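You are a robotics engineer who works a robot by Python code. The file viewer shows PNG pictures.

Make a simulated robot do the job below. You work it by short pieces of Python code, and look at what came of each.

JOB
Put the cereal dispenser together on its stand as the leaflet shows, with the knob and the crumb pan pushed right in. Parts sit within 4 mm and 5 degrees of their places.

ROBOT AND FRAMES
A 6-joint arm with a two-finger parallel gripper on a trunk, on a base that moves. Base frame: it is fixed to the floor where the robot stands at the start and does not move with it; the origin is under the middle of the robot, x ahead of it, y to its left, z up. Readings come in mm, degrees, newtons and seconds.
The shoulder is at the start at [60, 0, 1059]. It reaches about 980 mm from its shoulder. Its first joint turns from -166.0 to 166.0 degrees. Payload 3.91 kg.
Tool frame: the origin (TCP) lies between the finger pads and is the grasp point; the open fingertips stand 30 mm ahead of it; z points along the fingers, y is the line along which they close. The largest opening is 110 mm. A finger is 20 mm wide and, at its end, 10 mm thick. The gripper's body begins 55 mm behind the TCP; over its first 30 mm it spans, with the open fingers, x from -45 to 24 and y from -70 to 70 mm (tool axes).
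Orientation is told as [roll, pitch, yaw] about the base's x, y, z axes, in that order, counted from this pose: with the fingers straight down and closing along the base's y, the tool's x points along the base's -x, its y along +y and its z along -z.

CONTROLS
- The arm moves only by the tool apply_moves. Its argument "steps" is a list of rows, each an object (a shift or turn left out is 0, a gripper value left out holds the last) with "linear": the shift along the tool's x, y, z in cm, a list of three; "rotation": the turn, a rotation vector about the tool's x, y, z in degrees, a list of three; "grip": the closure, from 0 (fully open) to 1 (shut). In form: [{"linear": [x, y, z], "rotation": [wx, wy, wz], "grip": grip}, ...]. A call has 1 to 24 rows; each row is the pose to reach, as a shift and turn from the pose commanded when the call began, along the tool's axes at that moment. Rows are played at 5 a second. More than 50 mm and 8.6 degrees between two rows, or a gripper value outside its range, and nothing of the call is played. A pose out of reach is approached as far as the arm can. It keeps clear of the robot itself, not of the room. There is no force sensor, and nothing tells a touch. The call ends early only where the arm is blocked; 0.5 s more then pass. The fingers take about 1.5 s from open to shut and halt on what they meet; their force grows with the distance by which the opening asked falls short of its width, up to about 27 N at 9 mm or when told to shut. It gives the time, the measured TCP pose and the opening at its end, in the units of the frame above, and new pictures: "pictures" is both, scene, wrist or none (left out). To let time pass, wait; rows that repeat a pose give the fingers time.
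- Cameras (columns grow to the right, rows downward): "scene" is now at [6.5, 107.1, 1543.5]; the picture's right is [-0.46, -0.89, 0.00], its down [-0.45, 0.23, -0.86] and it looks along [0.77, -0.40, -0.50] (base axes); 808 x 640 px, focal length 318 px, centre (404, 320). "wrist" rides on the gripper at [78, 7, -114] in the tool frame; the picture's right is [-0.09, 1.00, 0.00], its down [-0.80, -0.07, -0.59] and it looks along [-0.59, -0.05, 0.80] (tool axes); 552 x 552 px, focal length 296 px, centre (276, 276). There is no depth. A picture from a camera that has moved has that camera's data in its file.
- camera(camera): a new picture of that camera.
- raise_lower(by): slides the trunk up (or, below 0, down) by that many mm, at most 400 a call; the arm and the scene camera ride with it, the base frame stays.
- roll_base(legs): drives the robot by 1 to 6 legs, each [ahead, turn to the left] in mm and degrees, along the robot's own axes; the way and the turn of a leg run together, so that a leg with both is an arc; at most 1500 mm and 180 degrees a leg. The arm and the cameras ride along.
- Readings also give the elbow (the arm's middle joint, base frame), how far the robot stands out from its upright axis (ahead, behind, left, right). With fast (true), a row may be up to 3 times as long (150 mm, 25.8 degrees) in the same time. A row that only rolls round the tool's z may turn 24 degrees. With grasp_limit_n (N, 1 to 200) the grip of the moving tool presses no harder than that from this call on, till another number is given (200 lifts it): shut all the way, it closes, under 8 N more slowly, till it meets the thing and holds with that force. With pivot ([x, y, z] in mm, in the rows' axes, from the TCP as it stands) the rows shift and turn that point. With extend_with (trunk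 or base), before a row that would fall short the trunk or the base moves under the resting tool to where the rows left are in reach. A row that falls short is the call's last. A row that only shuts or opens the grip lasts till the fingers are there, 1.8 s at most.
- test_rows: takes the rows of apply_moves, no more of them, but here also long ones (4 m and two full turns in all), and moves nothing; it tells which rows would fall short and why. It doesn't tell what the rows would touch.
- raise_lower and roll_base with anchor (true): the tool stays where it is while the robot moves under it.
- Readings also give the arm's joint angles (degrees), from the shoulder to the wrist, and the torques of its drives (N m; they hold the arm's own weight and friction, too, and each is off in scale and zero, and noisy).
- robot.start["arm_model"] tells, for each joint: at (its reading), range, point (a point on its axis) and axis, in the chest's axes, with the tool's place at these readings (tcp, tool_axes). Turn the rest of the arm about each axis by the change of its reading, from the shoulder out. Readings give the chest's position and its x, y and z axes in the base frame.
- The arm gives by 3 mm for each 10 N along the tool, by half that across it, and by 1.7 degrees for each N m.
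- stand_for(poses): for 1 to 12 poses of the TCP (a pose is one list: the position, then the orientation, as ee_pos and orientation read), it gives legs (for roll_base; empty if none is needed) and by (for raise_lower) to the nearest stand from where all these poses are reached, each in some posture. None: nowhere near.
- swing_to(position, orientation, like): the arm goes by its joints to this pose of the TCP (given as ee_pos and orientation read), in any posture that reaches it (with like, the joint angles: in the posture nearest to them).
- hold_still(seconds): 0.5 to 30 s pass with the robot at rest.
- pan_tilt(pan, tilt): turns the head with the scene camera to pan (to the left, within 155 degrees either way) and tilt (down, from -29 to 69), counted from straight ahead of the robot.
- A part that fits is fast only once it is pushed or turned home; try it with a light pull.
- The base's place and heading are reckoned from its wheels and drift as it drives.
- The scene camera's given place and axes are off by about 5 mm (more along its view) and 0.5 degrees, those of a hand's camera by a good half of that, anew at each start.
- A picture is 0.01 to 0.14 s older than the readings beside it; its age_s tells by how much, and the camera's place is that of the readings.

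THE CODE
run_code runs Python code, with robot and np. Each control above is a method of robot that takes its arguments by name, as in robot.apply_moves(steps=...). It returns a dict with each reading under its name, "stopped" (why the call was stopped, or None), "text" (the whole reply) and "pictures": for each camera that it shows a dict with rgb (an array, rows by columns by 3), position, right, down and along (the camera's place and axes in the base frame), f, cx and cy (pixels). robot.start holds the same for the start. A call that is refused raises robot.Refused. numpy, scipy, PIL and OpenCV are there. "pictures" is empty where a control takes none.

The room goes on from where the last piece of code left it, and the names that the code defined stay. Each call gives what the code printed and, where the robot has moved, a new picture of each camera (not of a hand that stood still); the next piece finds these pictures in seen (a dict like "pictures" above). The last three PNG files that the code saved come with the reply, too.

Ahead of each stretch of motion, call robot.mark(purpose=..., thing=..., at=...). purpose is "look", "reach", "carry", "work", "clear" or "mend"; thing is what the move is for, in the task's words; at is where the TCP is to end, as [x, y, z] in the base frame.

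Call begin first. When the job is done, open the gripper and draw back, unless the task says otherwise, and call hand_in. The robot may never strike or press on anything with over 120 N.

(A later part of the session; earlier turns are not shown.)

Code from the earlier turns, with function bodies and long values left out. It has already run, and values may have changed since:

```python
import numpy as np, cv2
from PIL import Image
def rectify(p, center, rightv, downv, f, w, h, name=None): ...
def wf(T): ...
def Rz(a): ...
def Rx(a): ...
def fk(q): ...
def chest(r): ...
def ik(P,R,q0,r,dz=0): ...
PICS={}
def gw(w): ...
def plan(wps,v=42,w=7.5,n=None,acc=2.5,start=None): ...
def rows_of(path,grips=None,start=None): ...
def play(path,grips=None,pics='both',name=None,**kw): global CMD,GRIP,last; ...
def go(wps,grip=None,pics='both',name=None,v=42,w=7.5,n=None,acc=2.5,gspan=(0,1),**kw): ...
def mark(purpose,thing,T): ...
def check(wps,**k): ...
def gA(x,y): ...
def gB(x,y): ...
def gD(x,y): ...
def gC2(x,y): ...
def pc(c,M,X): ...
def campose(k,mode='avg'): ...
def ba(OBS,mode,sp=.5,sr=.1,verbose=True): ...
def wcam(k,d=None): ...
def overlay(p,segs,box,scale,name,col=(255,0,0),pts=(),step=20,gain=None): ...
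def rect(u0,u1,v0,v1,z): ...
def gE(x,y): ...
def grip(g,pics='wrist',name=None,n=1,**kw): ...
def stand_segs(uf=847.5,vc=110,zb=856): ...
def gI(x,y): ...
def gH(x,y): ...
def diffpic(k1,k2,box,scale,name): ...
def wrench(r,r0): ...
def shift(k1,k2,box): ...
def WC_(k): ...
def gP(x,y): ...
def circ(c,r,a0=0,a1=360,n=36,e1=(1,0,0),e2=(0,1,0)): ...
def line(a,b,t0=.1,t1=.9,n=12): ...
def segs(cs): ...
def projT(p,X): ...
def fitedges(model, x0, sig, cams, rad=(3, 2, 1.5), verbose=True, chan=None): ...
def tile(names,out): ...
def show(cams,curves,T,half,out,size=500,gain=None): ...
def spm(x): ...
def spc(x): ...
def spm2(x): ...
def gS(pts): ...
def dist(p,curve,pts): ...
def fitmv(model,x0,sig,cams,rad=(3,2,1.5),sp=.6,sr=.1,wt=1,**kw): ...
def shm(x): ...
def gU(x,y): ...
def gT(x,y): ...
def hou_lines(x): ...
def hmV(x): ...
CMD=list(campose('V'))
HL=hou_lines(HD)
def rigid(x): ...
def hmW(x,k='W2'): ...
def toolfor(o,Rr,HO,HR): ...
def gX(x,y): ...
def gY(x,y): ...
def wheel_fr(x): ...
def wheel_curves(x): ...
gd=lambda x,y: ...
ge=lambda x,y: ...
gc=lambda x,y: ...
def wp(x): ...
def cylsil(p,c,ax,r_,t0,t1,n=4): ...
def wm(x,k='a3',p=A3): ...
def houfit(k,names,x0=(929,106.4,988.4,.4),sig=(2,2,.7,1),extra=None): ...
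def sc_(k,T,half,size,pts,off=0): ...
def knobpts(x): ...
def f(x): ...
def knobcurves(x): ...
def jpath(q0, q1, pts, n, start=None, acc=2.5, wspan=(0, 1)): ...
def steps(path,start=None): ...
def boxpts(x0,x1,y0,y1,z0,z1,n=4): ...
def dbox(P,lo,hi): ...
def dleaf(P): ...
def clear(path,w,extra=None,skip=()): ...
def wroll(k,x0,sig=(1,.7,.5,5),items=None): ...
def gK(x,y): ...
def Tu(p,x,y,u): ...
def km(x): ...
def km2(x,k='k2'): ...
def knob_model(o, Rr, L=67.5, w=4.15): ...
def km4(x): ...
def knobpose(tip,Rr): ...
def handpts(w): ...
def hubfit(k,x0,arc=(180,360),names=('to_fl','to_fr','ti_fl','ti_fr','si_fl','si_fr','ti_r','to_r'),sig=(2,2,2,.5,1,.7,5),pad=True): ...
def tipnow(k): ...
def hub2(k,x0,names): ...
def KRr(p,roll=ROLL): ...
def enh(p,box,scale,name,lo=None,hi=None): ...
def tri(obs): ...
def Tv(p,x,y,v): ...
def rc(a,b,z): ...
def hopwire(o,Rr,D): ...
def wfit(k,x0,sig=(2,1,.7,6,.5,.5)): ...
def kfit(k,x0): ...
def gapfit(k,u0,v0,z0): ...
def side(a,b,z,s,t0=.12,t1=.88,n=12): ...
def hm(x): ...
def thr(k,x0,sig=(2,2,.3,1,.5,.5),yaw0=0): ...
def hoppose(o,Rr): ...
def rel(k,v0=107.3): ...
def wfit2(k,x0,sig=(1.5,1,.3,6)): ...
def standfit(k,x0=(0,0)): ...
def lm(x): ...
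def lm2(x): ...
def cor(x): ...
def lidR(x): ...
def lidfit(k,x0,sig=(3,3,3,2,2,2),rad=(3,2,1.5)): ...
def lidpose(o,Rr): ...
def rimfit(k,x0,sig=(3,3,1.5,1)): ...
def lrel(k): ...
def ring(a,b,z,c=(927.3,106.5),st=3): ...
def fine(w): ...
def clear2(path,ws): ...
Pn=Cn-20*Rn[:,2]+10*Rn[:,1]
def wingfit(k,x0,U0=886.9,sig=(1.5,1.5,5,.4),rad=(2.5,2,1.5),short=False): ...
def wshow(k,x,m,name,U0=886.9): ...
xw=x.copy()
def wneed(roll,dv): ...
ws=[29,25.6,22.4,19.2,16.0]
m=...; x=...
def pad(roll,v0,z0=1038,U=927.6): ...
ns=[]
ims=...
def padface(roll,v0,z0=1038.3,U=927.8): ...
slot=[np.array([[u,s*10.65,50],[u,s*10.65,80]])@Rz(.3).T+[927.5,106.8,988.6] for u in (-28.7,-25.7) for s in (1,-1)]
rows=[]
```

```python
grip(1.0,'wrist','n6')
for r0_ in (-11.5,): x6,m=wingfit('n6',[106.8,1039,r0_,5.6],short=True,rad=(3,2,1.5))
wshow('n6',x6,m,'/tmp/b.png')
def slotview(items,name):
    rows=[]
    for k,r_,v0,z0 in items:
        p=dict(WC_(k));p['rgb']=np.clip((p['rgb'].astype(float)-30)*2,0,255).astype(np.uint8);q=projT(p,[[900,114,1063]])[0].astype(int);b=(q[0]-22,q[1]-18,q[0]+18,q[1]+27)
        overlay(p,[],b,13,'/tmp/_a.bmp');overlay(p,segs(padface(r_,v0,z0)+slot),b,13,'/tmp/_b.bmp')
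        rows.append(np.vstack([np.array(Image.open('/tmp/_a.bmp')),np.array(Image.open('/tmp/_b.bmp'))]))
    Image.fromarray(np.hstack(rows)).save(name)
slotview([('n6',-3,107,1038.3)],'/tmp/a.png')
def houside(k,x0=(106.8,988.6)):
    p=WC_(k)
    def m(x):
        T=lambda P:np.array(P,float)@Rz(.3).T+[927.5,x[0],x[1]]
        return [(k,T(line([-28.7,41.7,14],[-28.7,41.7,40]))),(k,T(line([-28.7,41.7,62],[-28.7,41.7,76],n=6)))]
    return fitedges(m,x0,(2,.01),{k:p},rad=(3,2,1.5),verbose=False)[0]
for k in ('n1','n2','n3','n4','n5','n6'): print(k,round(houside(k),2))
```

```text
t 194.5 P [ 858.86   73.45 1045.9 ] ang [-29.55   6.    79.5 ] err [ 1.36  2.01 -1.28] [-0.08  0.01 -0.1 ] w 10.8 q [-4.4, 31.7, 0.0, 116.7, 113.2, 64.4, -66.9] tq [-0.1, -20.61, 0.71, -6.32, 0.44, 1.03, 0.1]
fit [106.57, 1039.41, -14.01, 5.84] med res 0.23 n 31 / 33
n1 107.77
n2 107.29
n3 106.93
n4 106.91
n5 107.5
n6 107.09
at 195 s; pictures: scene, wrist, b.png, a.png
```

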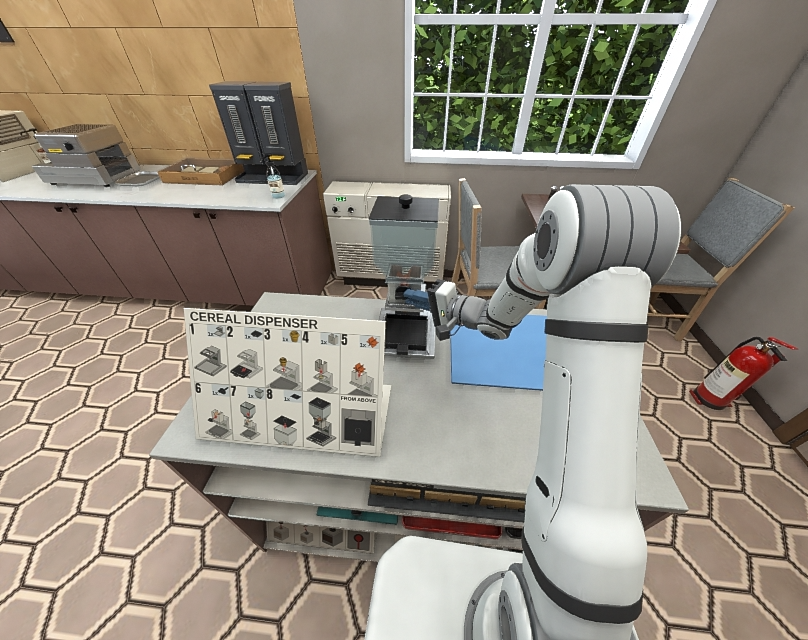

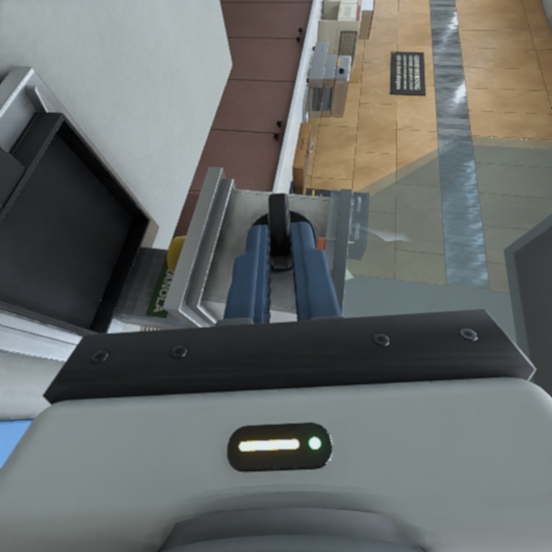

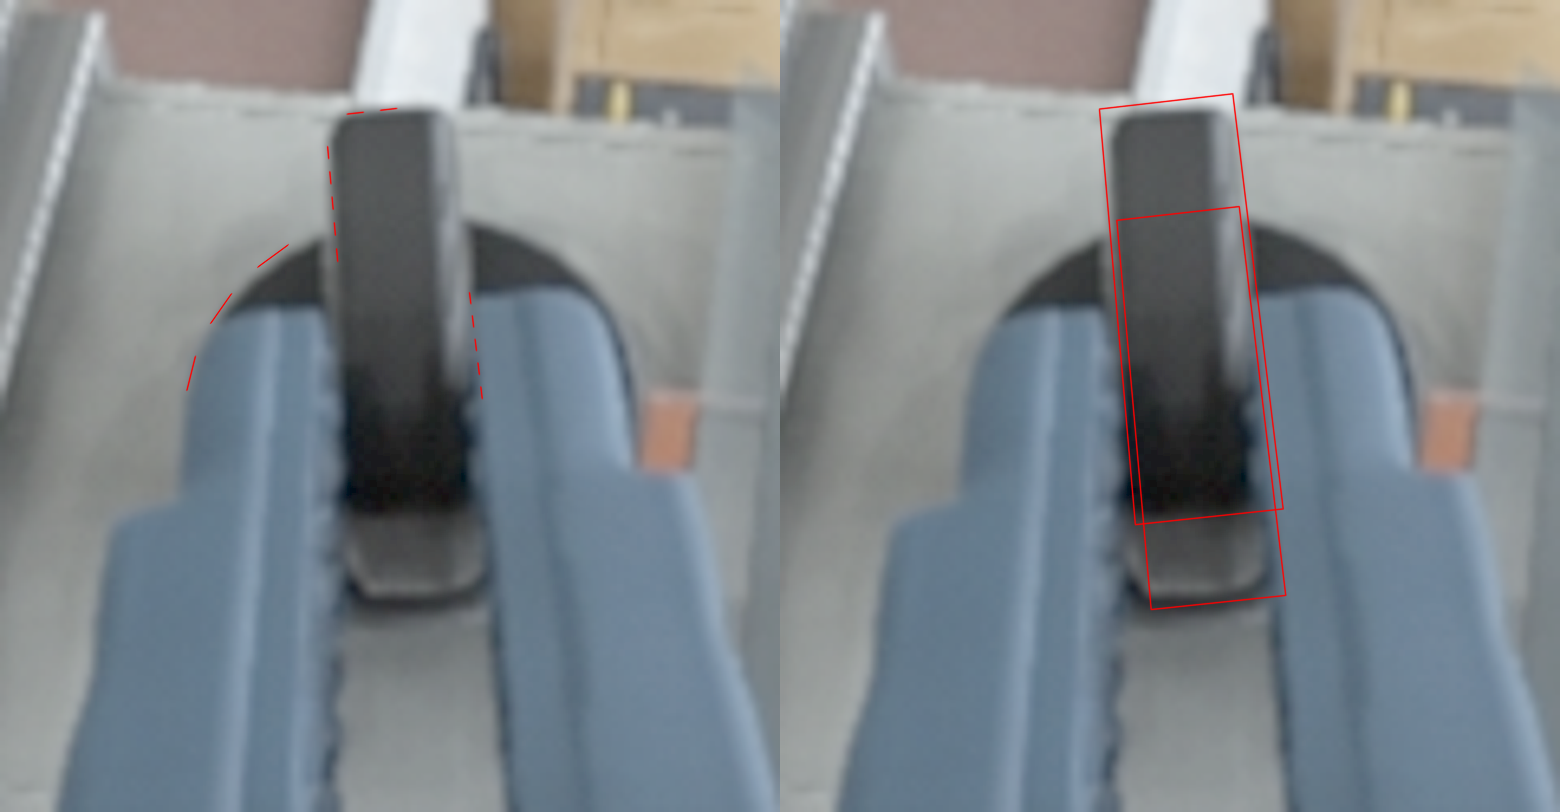

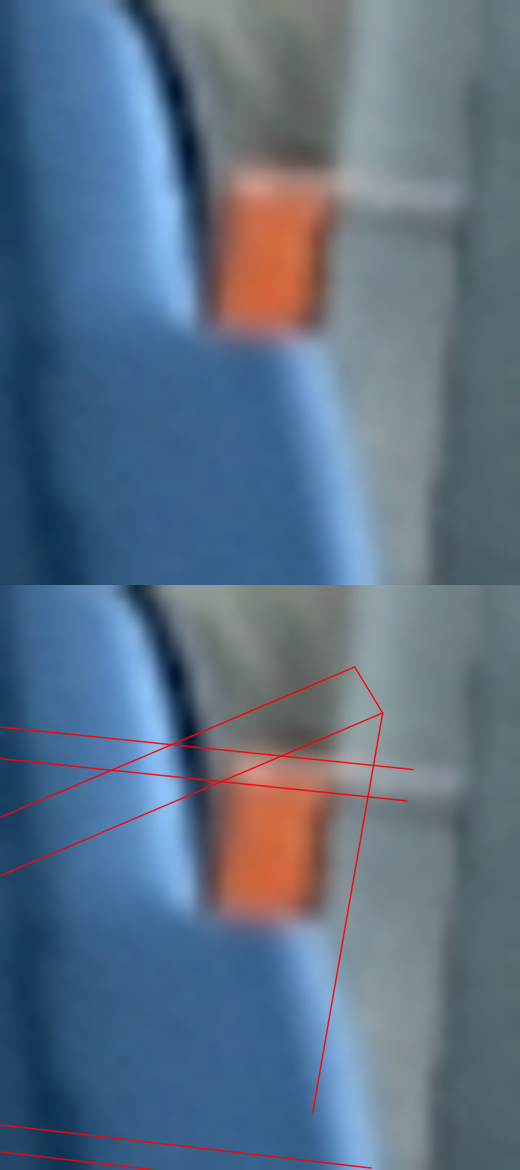

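```python
P,R=campose('n6');Acmd=np.array([878,106.6,1039.2])-(P-CMD[0])
def turn(a,d): 
    return (Acmd+Rx(a)@(B0[0]-Acmd)+d,Rx(a)@B0[1])
B0=(CMD[0].copy(),CMD[1].copy())
path=[turn(a,np.array(d)) for a,d in [(1,(0,0,.3)),(3,(.1,.2,.5)),(5.3,(.2,.4,.5)),(7.5,(.3,.6,.4)),(9,(.4,.8,.2))]]
print(clear2(path,11).min(0).round(0))
mark('mend','knob',path[-1][0])
play(path,None,'wrist','n7')
x7,m=wingfit('n7',[107,1039.4,-4,5.8],short=True,rad=(3,2,1.5));wshow('n7',x7,m,'/tmp/b.png')
print('rel v',x7[0]-houside('n7'),wrench(PICS['n7']['r'],PICS['n6']['r']))
slotview([('n7',-3,107.3,1038.6)],'/tmp/a.png')
```

```text
[ 84. 136.  14.  17.   5.   0.]
t 195.9 P [ 859.74   73.32 1040.3 ] ang [-29.95   1.5   87.3 ] err [ 1.84  1.7  -1.73] [-0.09  0.05  0.01] w 10.8 q [-3.9, 35.7, 0.0, 116.9, 117.5, 73.7, -67.5] tq [-0.7, -20.02, 0.5, -5.65, 0.52, 1.14, 0.01]
fit [107.18, 1039.9, -4.97, 5.89] med res 0.26 n 32 / 33
rel v -0.944703574769818 ('F', [1.1, -1.2, 1.2], 'M', [-0.27, 0.27, 0.36])
at 196 s; pictures: scene, wrist, b.png, a.png
```

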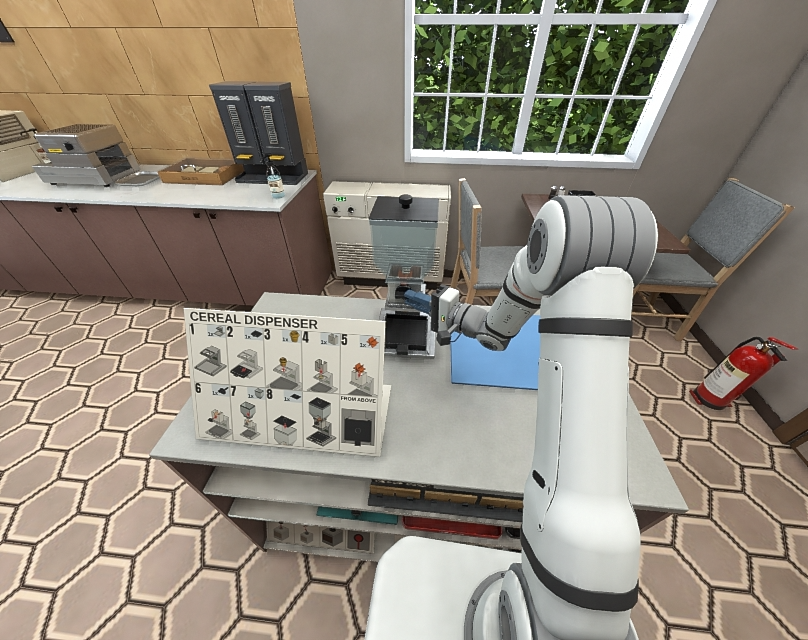

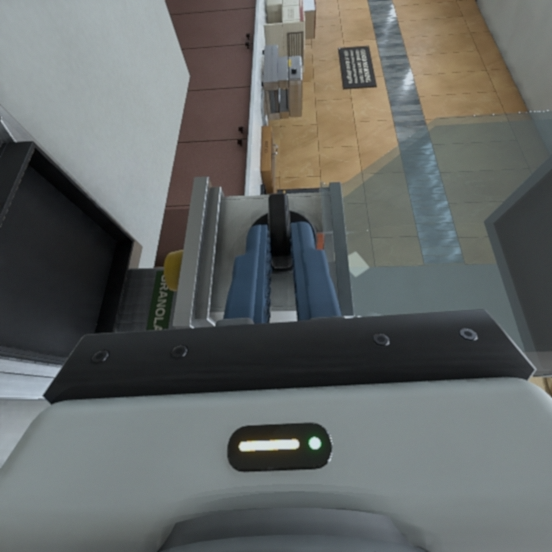

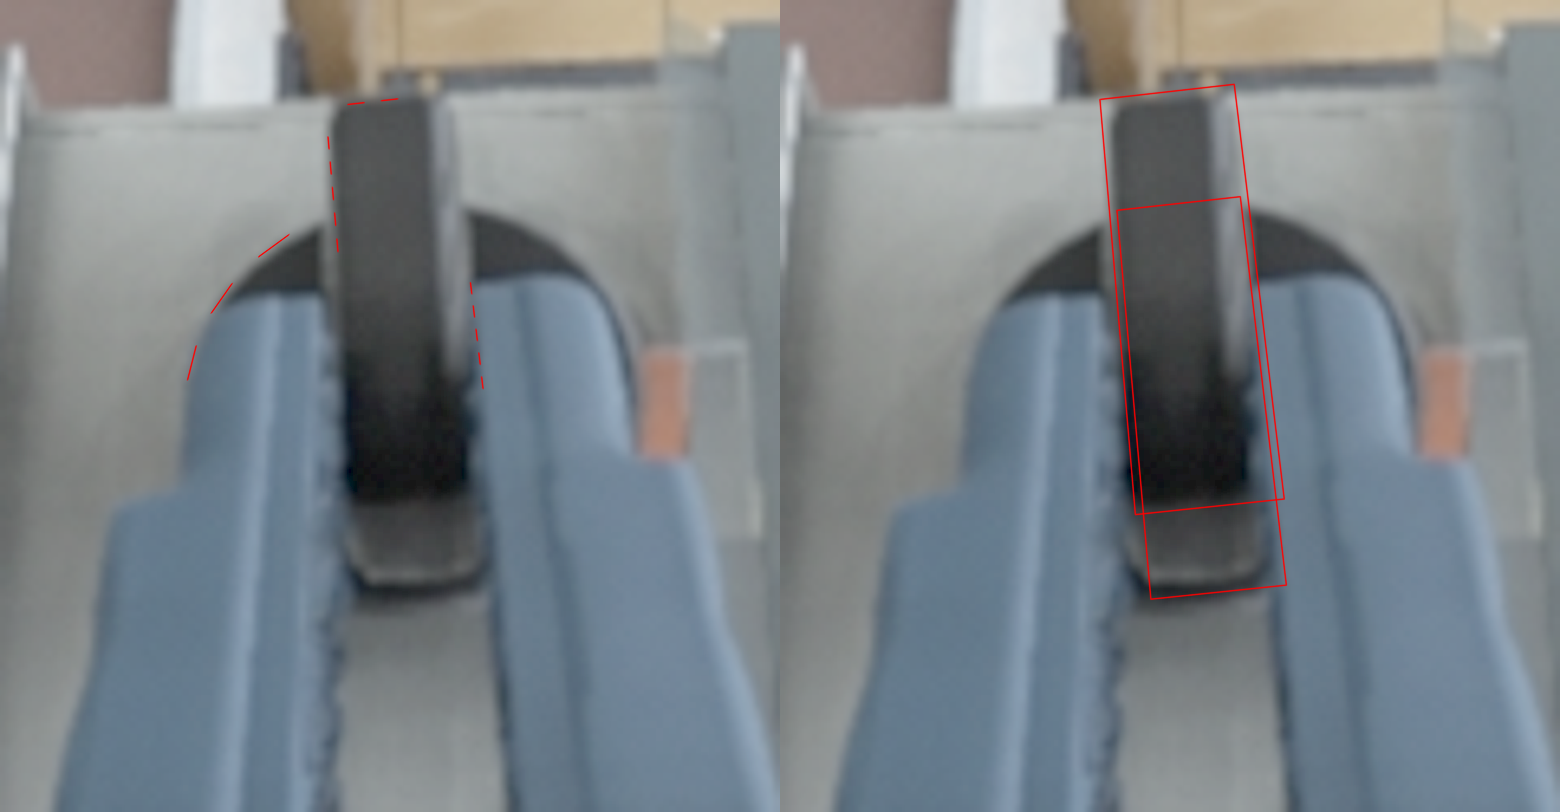

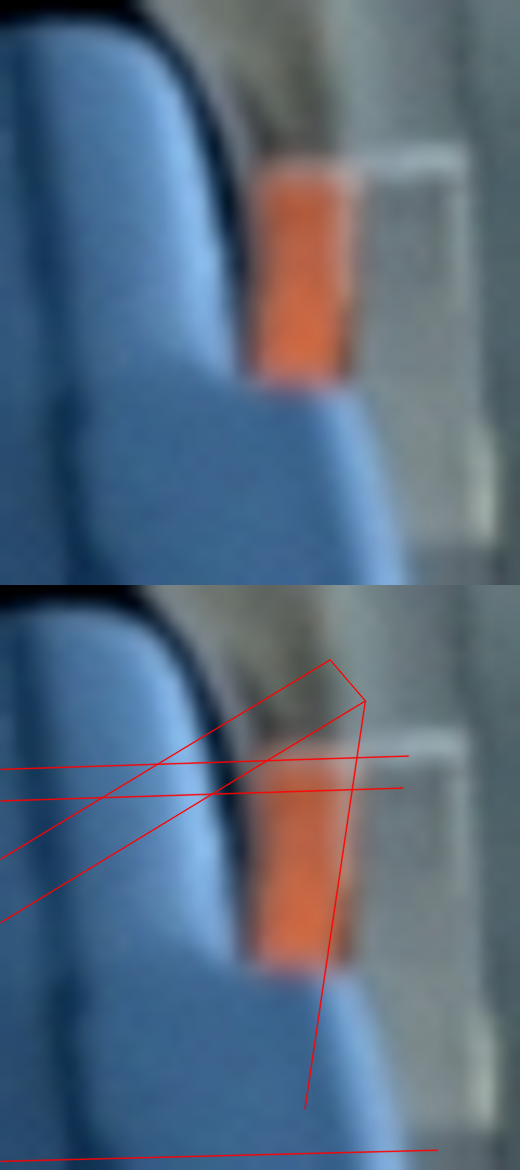

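```python
play([turn(9.1,np.array([.3,1.6,0])),turn(9.2,np.array([.2,2.2,-.6]))],None,'wrist','n8')
x8,m=wingfit('n8',[108,1039.2,-4.8,5.85],short=True,rad=(3,2,1.5))
print('rel v',x8[0]-houside('n8'),wrench(PICS['n8']['r'],PICS['n7']['r']))
print('stand',shift('n7','n8',(185,170,228,215)),'housing edge',shift('n7','n8',(228,185,262,215)),'collar',shift('n7','n8',(318,175,350,205)),'slot',shift('n7','n8',(318,226,338,242)),'knob',shift('n7','n8',(262,205,312,235)))
diffpic('n7','n8',(170,150,380,320),6,'/tmp/a.png')
```

```text
t 196.4 P [ 859.2    73.67 1041.7 ] ang [-30.15   1.5   87.4 ] err [1.5  0.65 0.59] [-0.2   0.   -0.18] w 10.8 q [-4.0, 35.8, 0.0, 116.9, 117.7, 73.7, -67.5] tq [-0.84, -19.94, 0.67, -5.0, 0.41, 1.22, 0.03]
fit [107.41, 1039.24, -2.95, 4.61] med res 0.15 n 24 / 33
rel v -0.06339845981540293 ('F', [1.7, 0.1, 0.1], 'M', [-0.06, 0.02, 0.14])
stand [0.24, 2.09] housing edge [0.15, 0.95] collar [0.35, 0.24] slot [0.4, 0.77] knob [-0.02, -0.02]
at 196 s; pictures: scene, wrist, a.png
```

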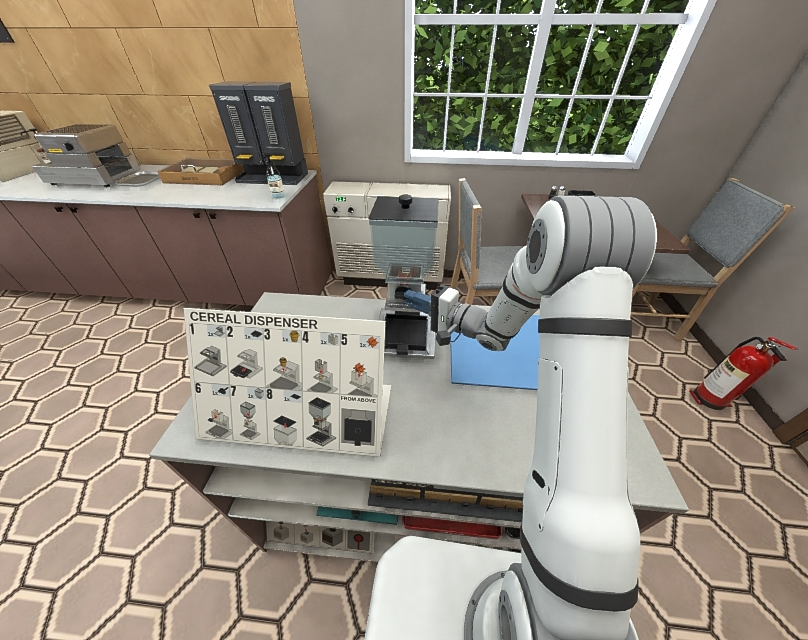

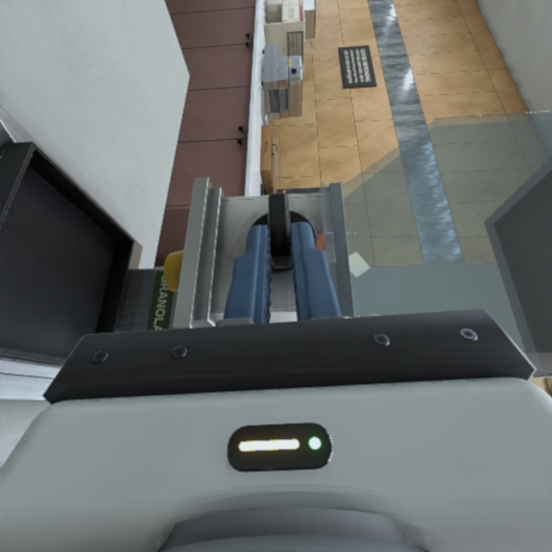

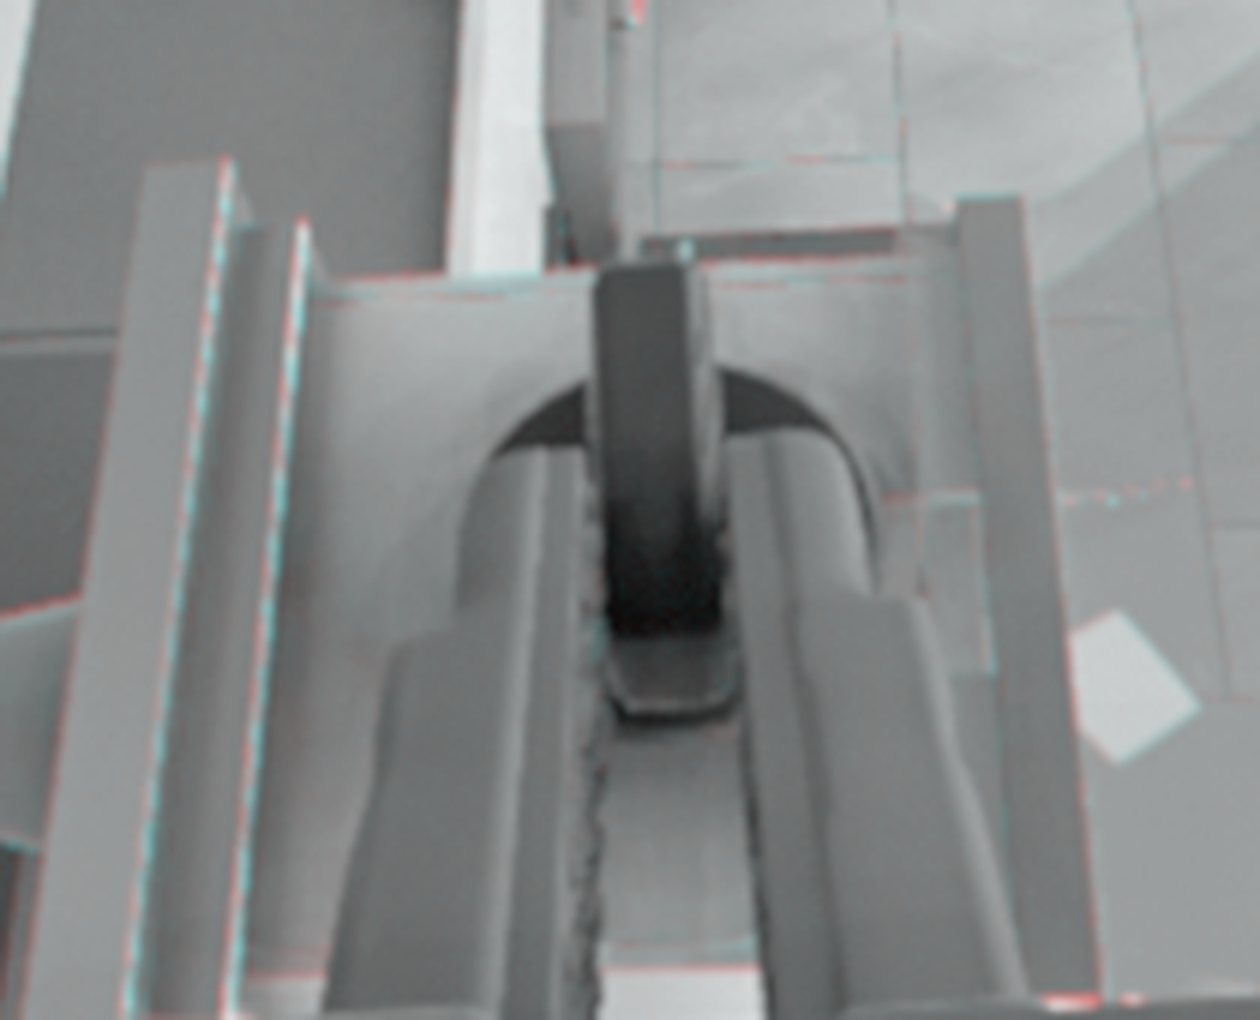

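```python
play([turn(9.3,np.array([.1,2.8,-1.1])),turn(9.3,np.array([0,3.2,-1.7]))],None,'wrist','n9')
print(wrench(PICS['n9']['r'],PICS['n7']['r']))
print('spout',shift('n7','n9',(158,245,185,295)),'housing edge',shift('n7','n9',(228,185,262,215)),'collar',shift('n7','n9',(318,175,350,205)),'slot',shift('n7','n9',(318,226,338,242)),'knob',shift('n7','n9',(262,205,312,235)))
diffpic('n7','n9',(150,150,380,320),6,'/tmp/a.png')
x9,m=wingfit('n9',[108,1039.0,-4.8,5.85],short=True,rad=(2.5,2,1.5));print('rel v',x9[0]-houside('n9'))
```

```text
t 197.1 P [ 859.14   73.22 1041.1 ] ang [-30.15   1.7   87.7 ] err [ 1.64 -0.79  1.15] [-0.14 -0.32 -0.18] w 10.8 q [-4.1, 35.9, 0.0, 117.0, 118.0, 73.9, -67.8] tq [-1.64, -19.0, 0.91, -4.92, -0.05, 0.73, 0.07]
('F', [0.4, -1.2, 1.7], 'M', [0.2, -0.19, -0.18])
spout [1.43, 1.01] housing edge [-0.55, 1.43] collar [0.59, 0.43] slot [0.85, 1.87] knob [0.03, -0.01]
fit [107.14, 1039.35, -4.77, 5.89] med res 0.23 n 33 / 33
rel v 0.36826831807248084
at 197 s; pictures: scene, wrist, a.png
```

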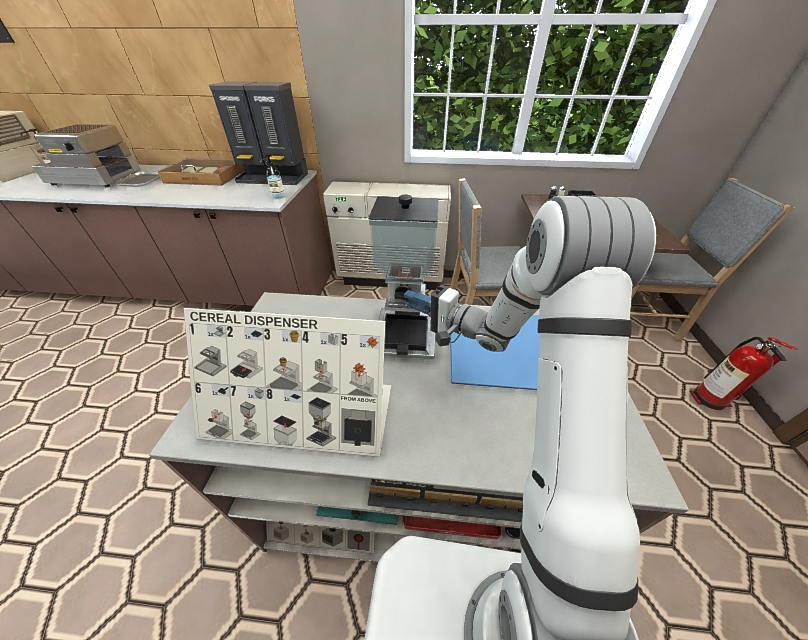

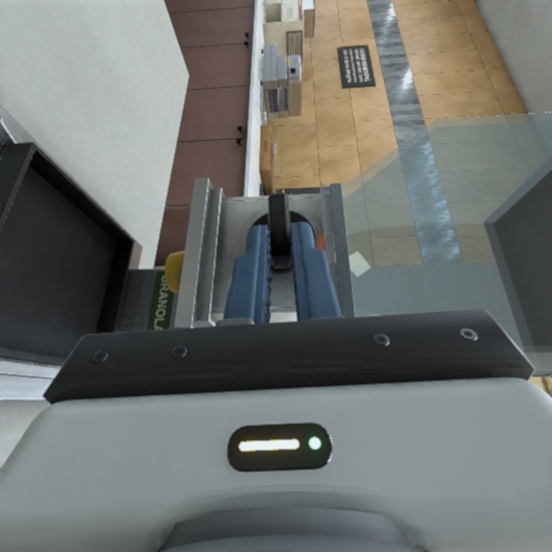

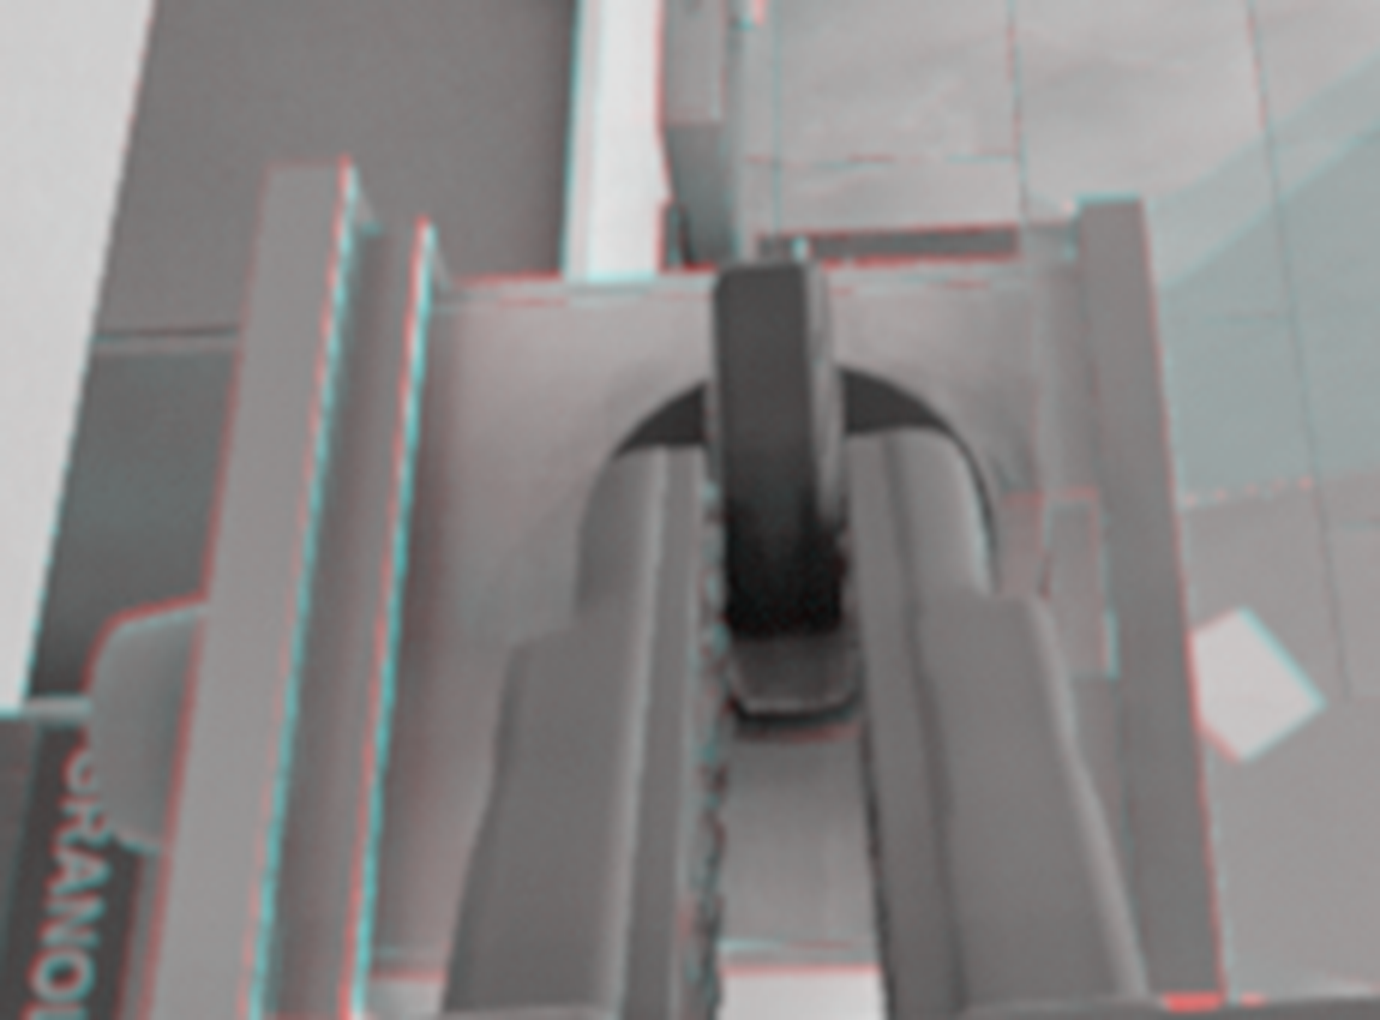

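```python
e=turn(9.3,np.array([0,2.7,-1.0]))
mark('clear','knob',e[0]-e[1][:,2]*50)
play([e]*5,[1,gw(8),gw(16),gw(26),gw(36)],'both','n10')
for r0_ in (-10,5,-3): x,m=wingfit('n10',[107.2,1038.6,r0_,5.55],short=True,rad=(3,2,1.5))
wshow('n10',x,m,'/tmp/b.png');print('rel v',x[0]-houside('n10'))
```

```text
t 198.3 P [ 858.57   75.25 1039.6 ] ang [-29.95   1.4   87.7 ] err [ 1.07  1.74 -1.05] [ 0.01 -0.06  0.02] w 35.8 q [-4.1, 36.0, 0.0, 117.0, 117.8, 74.1, -67.7] tq [-0.05, -20.44, 0.73, -6.16, 0.37, 1.08, 0.05]
fit [108.09, 1039.92, -19.3, 5.79] med res 0.28 n 22 / 33
fit [108.64, 1039.73, -4.17, 5.97] med res 0.29 n 33 / 33
fit [108.67, 1039.74, -4.23, 5.97] med res 0.27 n 33 / 33
rel v 0.4748154444076391
at 198 s; pictures: scene, wrist, b.png
```

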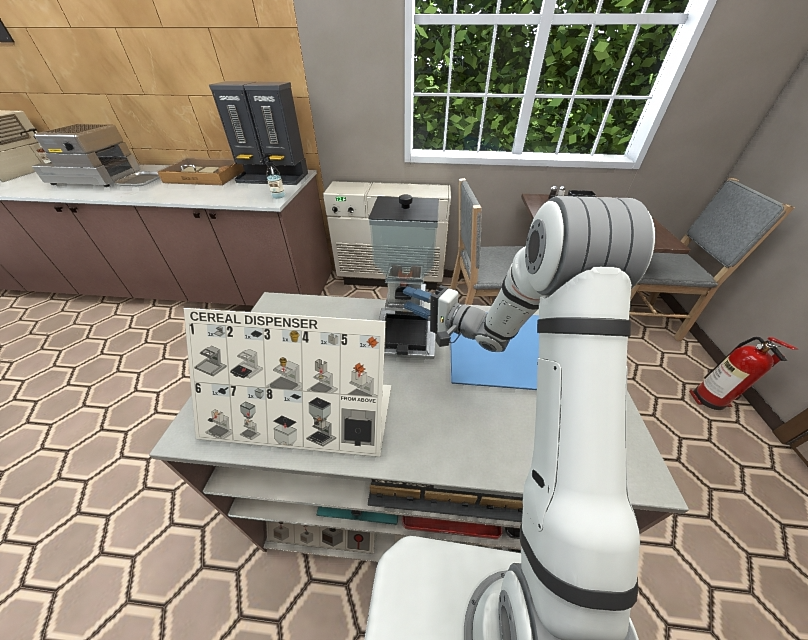

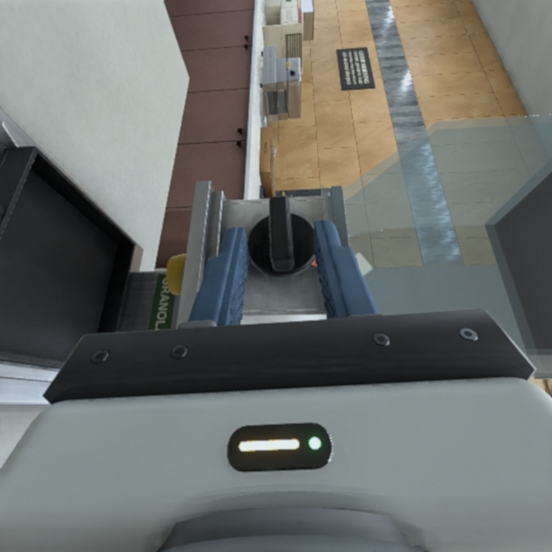

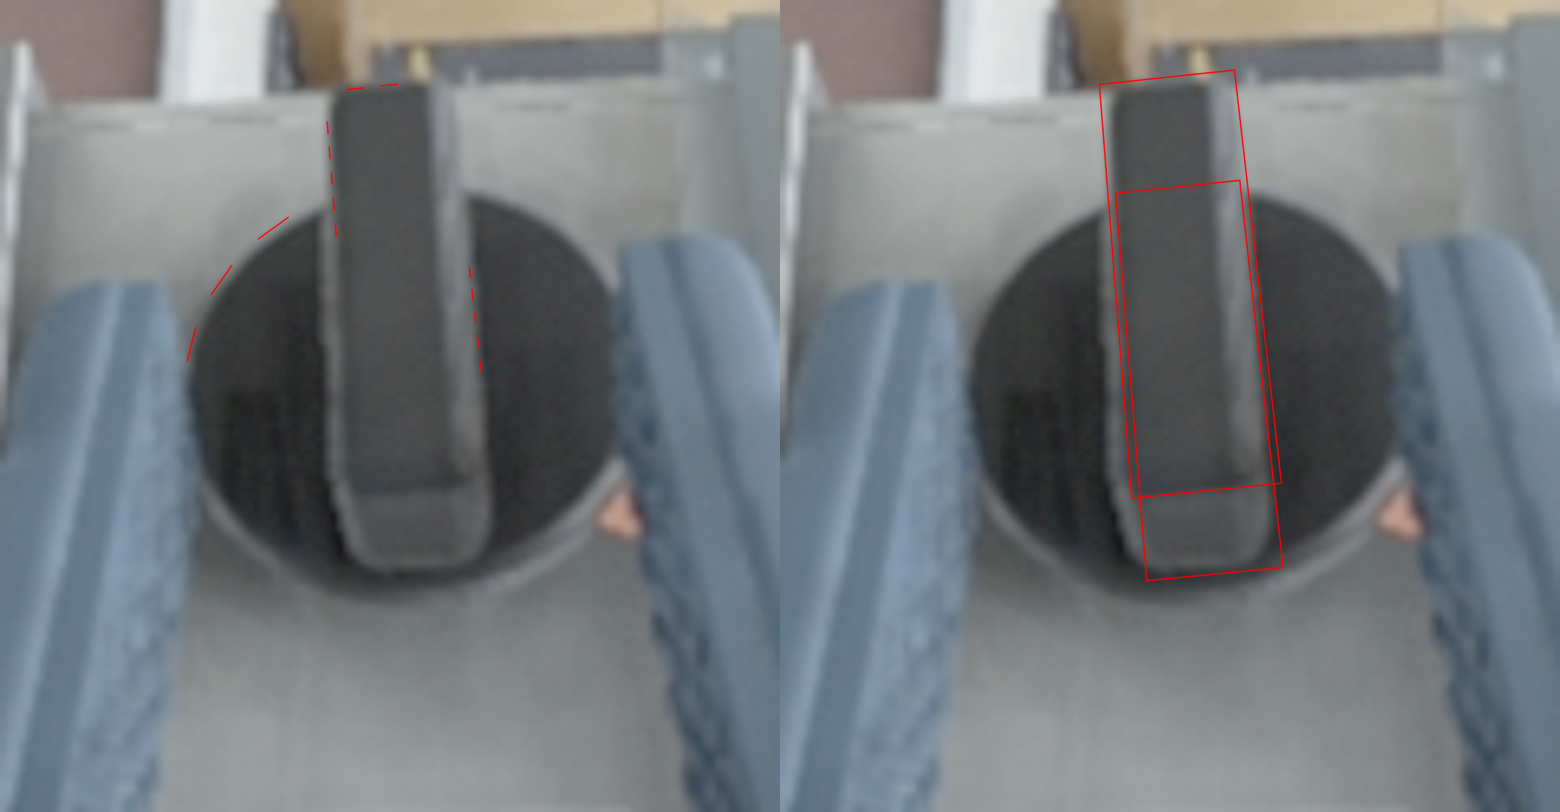

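```python
P0,R0_=CMD
Pf=P0-R0_[:,2]*135+np.array([0,0,15])
path=plan([(P0-R0_[:,2]*45,R0_),(Pf,R0_)],v=20,acc=2)
d=np.array([np.linalg.norm(p-P0) for p,_ in path]);ws=36+(110-36)*np.clip((d-40)/90,0,1)
c=clear2(path,ws);print(len(path),c.round(0).T)
assert c[:,:4].min()>8
mark('clear','knob',Pf)
play(path,[gw(w) if w<109.9 else 0. for w in ws],'both','z1')
p=WC_('z1')
q=rectify(p,wf([900,106,1020]),wf([.6,-.8,0]),[0,0,-1],1100,1200,1500,'/tmp/a.png')
Image.fromarray(PICS['z1']['scene']['rgb']).crop((345,180,475,375)).resize((780,1170),Image.LANCZOS).save('/tmp/b.png')
```

```text
9 [[ 90. 102. 119. 136. 141. 144. 151. 157. 160.]
 [134. 135. 136. 137. 140. 144. 144. 143. 145.]
 [ 15.  22.  32.  37.  44.  52.  62.  73.  77.]
 [ 17.  22.  31.  40.  55.  73.  91. 105. 109.]
 [  8.  19.  37.  57.  77.  97. 117. 131. 135.]
 [  8.  11.  28.  49.  70.  89. 109. 123. 127.]]
t 200.5 P [ 790.18  -41.58 1061.8 ] ang [-30.15   1.5   87.7 ] err [0.18 1.69 0.64] [-0.04 -0.15 -0.18] w 109.9 q [11.9, 28.8, 0.0, 127.2, 103.7, 81.4, -68.1] tq [-0.71, -16.92, 0.39, -5.04, 0.32, 1.12, 0.03]
at 200 s; pictures: scene, wrist, a.png, b.png
```

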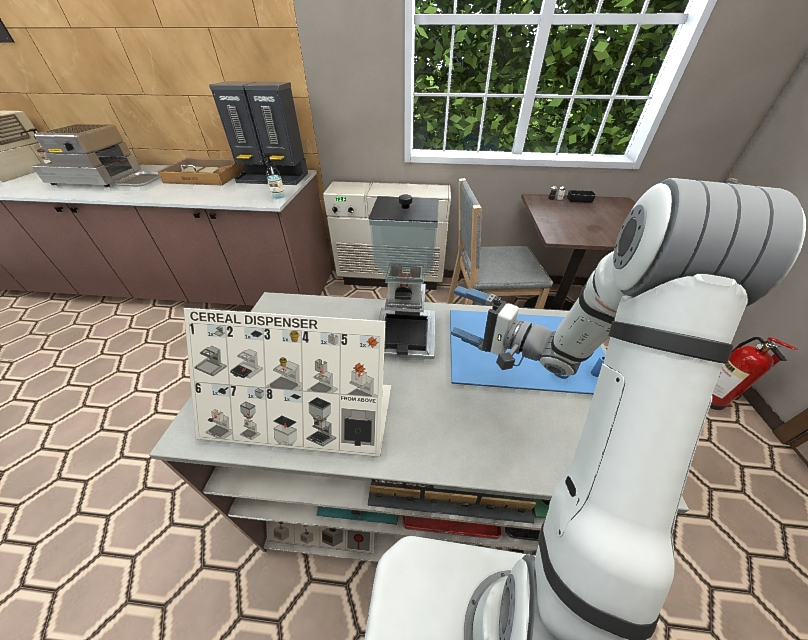

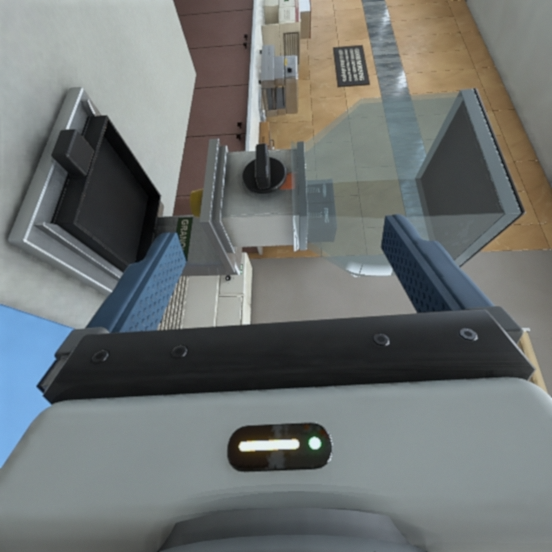

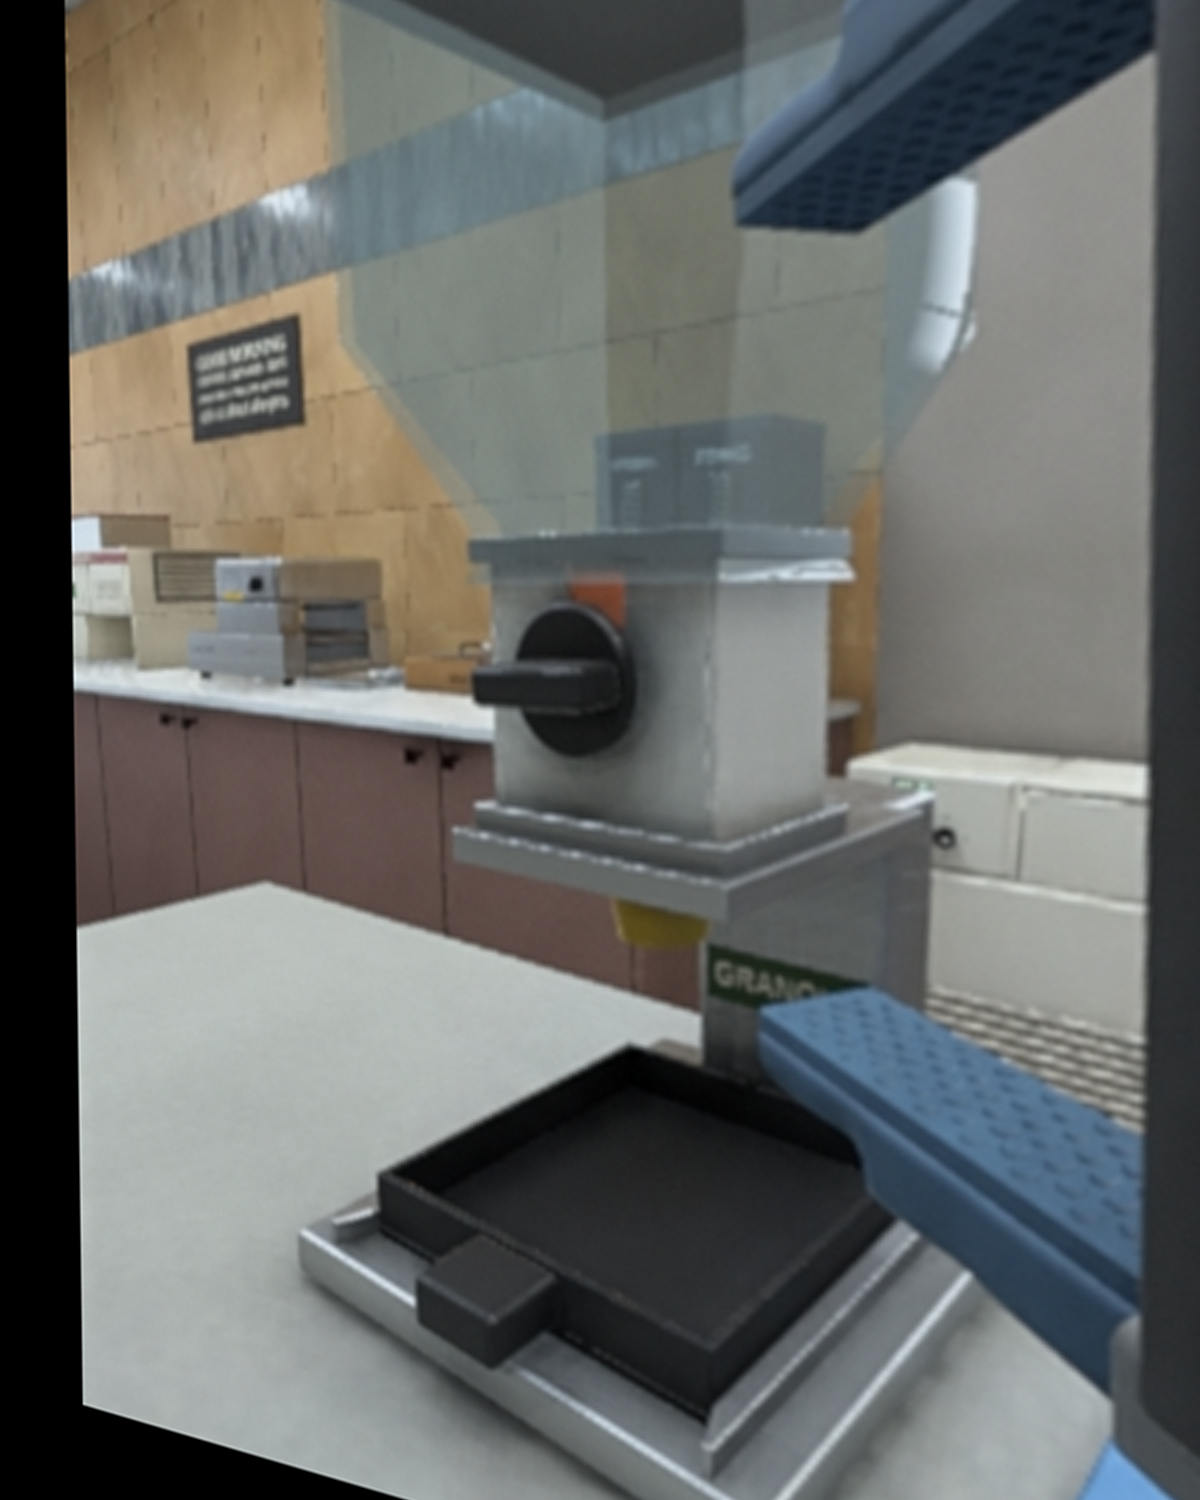

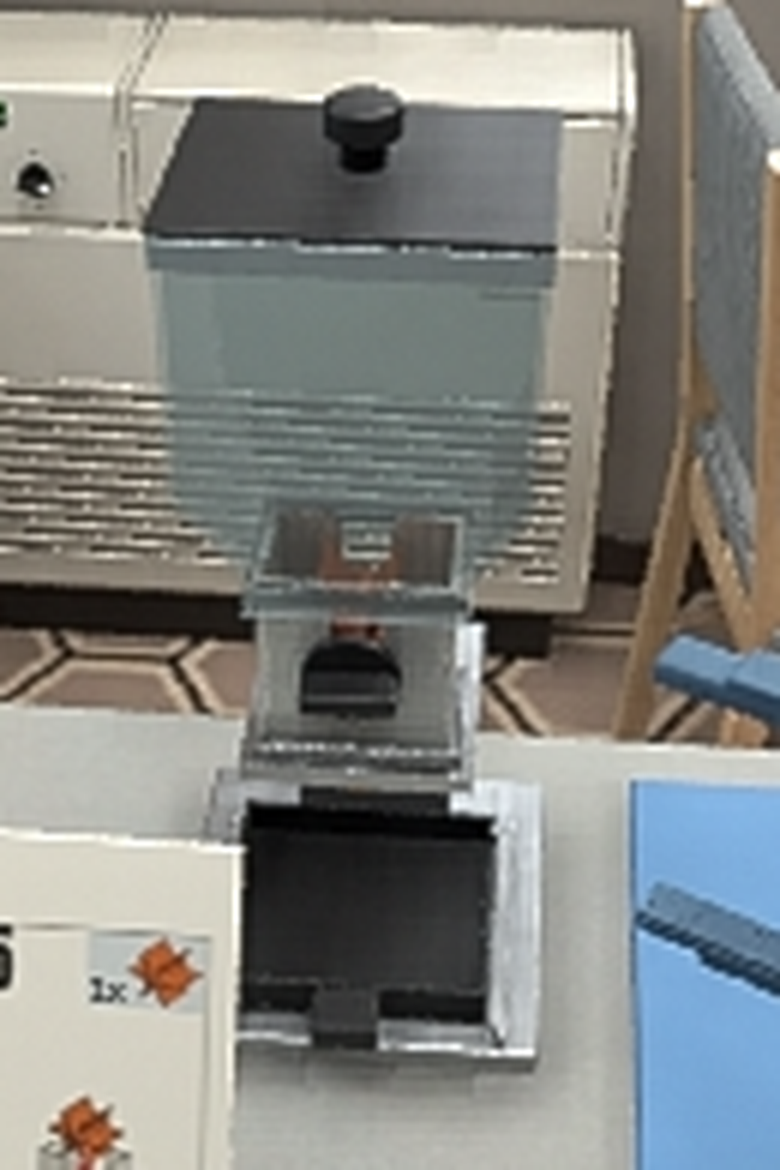

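```python
p=WC_('z1')
x,m=wingfit('z1',[107.3,1038.8,-2,5.55],rad=(2,1.5,1.2));print('rel v',x[0]-houside('z1'))
cw=hopwire(np.array([927.5,106.8,1066]),Rz(90.3),[70.35,60.25,173,46.3,33.2,69,6.5,12])
lid=[np.array(rc(60.25,70.35,1244))@Rz(.3).T+[927.5,106.8,0]]
hs=[HL[n]@Rz(.3).T+[927.5,106.8,988.5] for n in ('v_fl','v_fr','v_br')]
kn=[circ([886.9,107.4,1038.4],21.3,n=48,e1=(0,1,0),e2=(0,0,1)),np.array([[-16.3,-20.3,-5.4],[-16.3,20.3,-5.4],[-16.3,20.3,5.4],[-16.3,-20.3,5.4],[-16.3,-20.3,-5.4]])@Rx(-2).T+[886.9,107.4,1038.4]]
overlay(p,segs([cw[2],cw[4],cw[6]]+lid+hs+kn),(180,70,540,290),4.4,'/tmp/a.png',gain=.7)
overlay(p,segs(kn+padface(-2,107.4)),(230,135,320,205),12,'/tmp/b.png',gain=.6)
```

```text
fit [106.89, 1040.39, -2.42, 5.9] med res 0.18 n 36 / 39
rel v 0.31188138553694955
at 200 s; pictures: a.png, b.png
```

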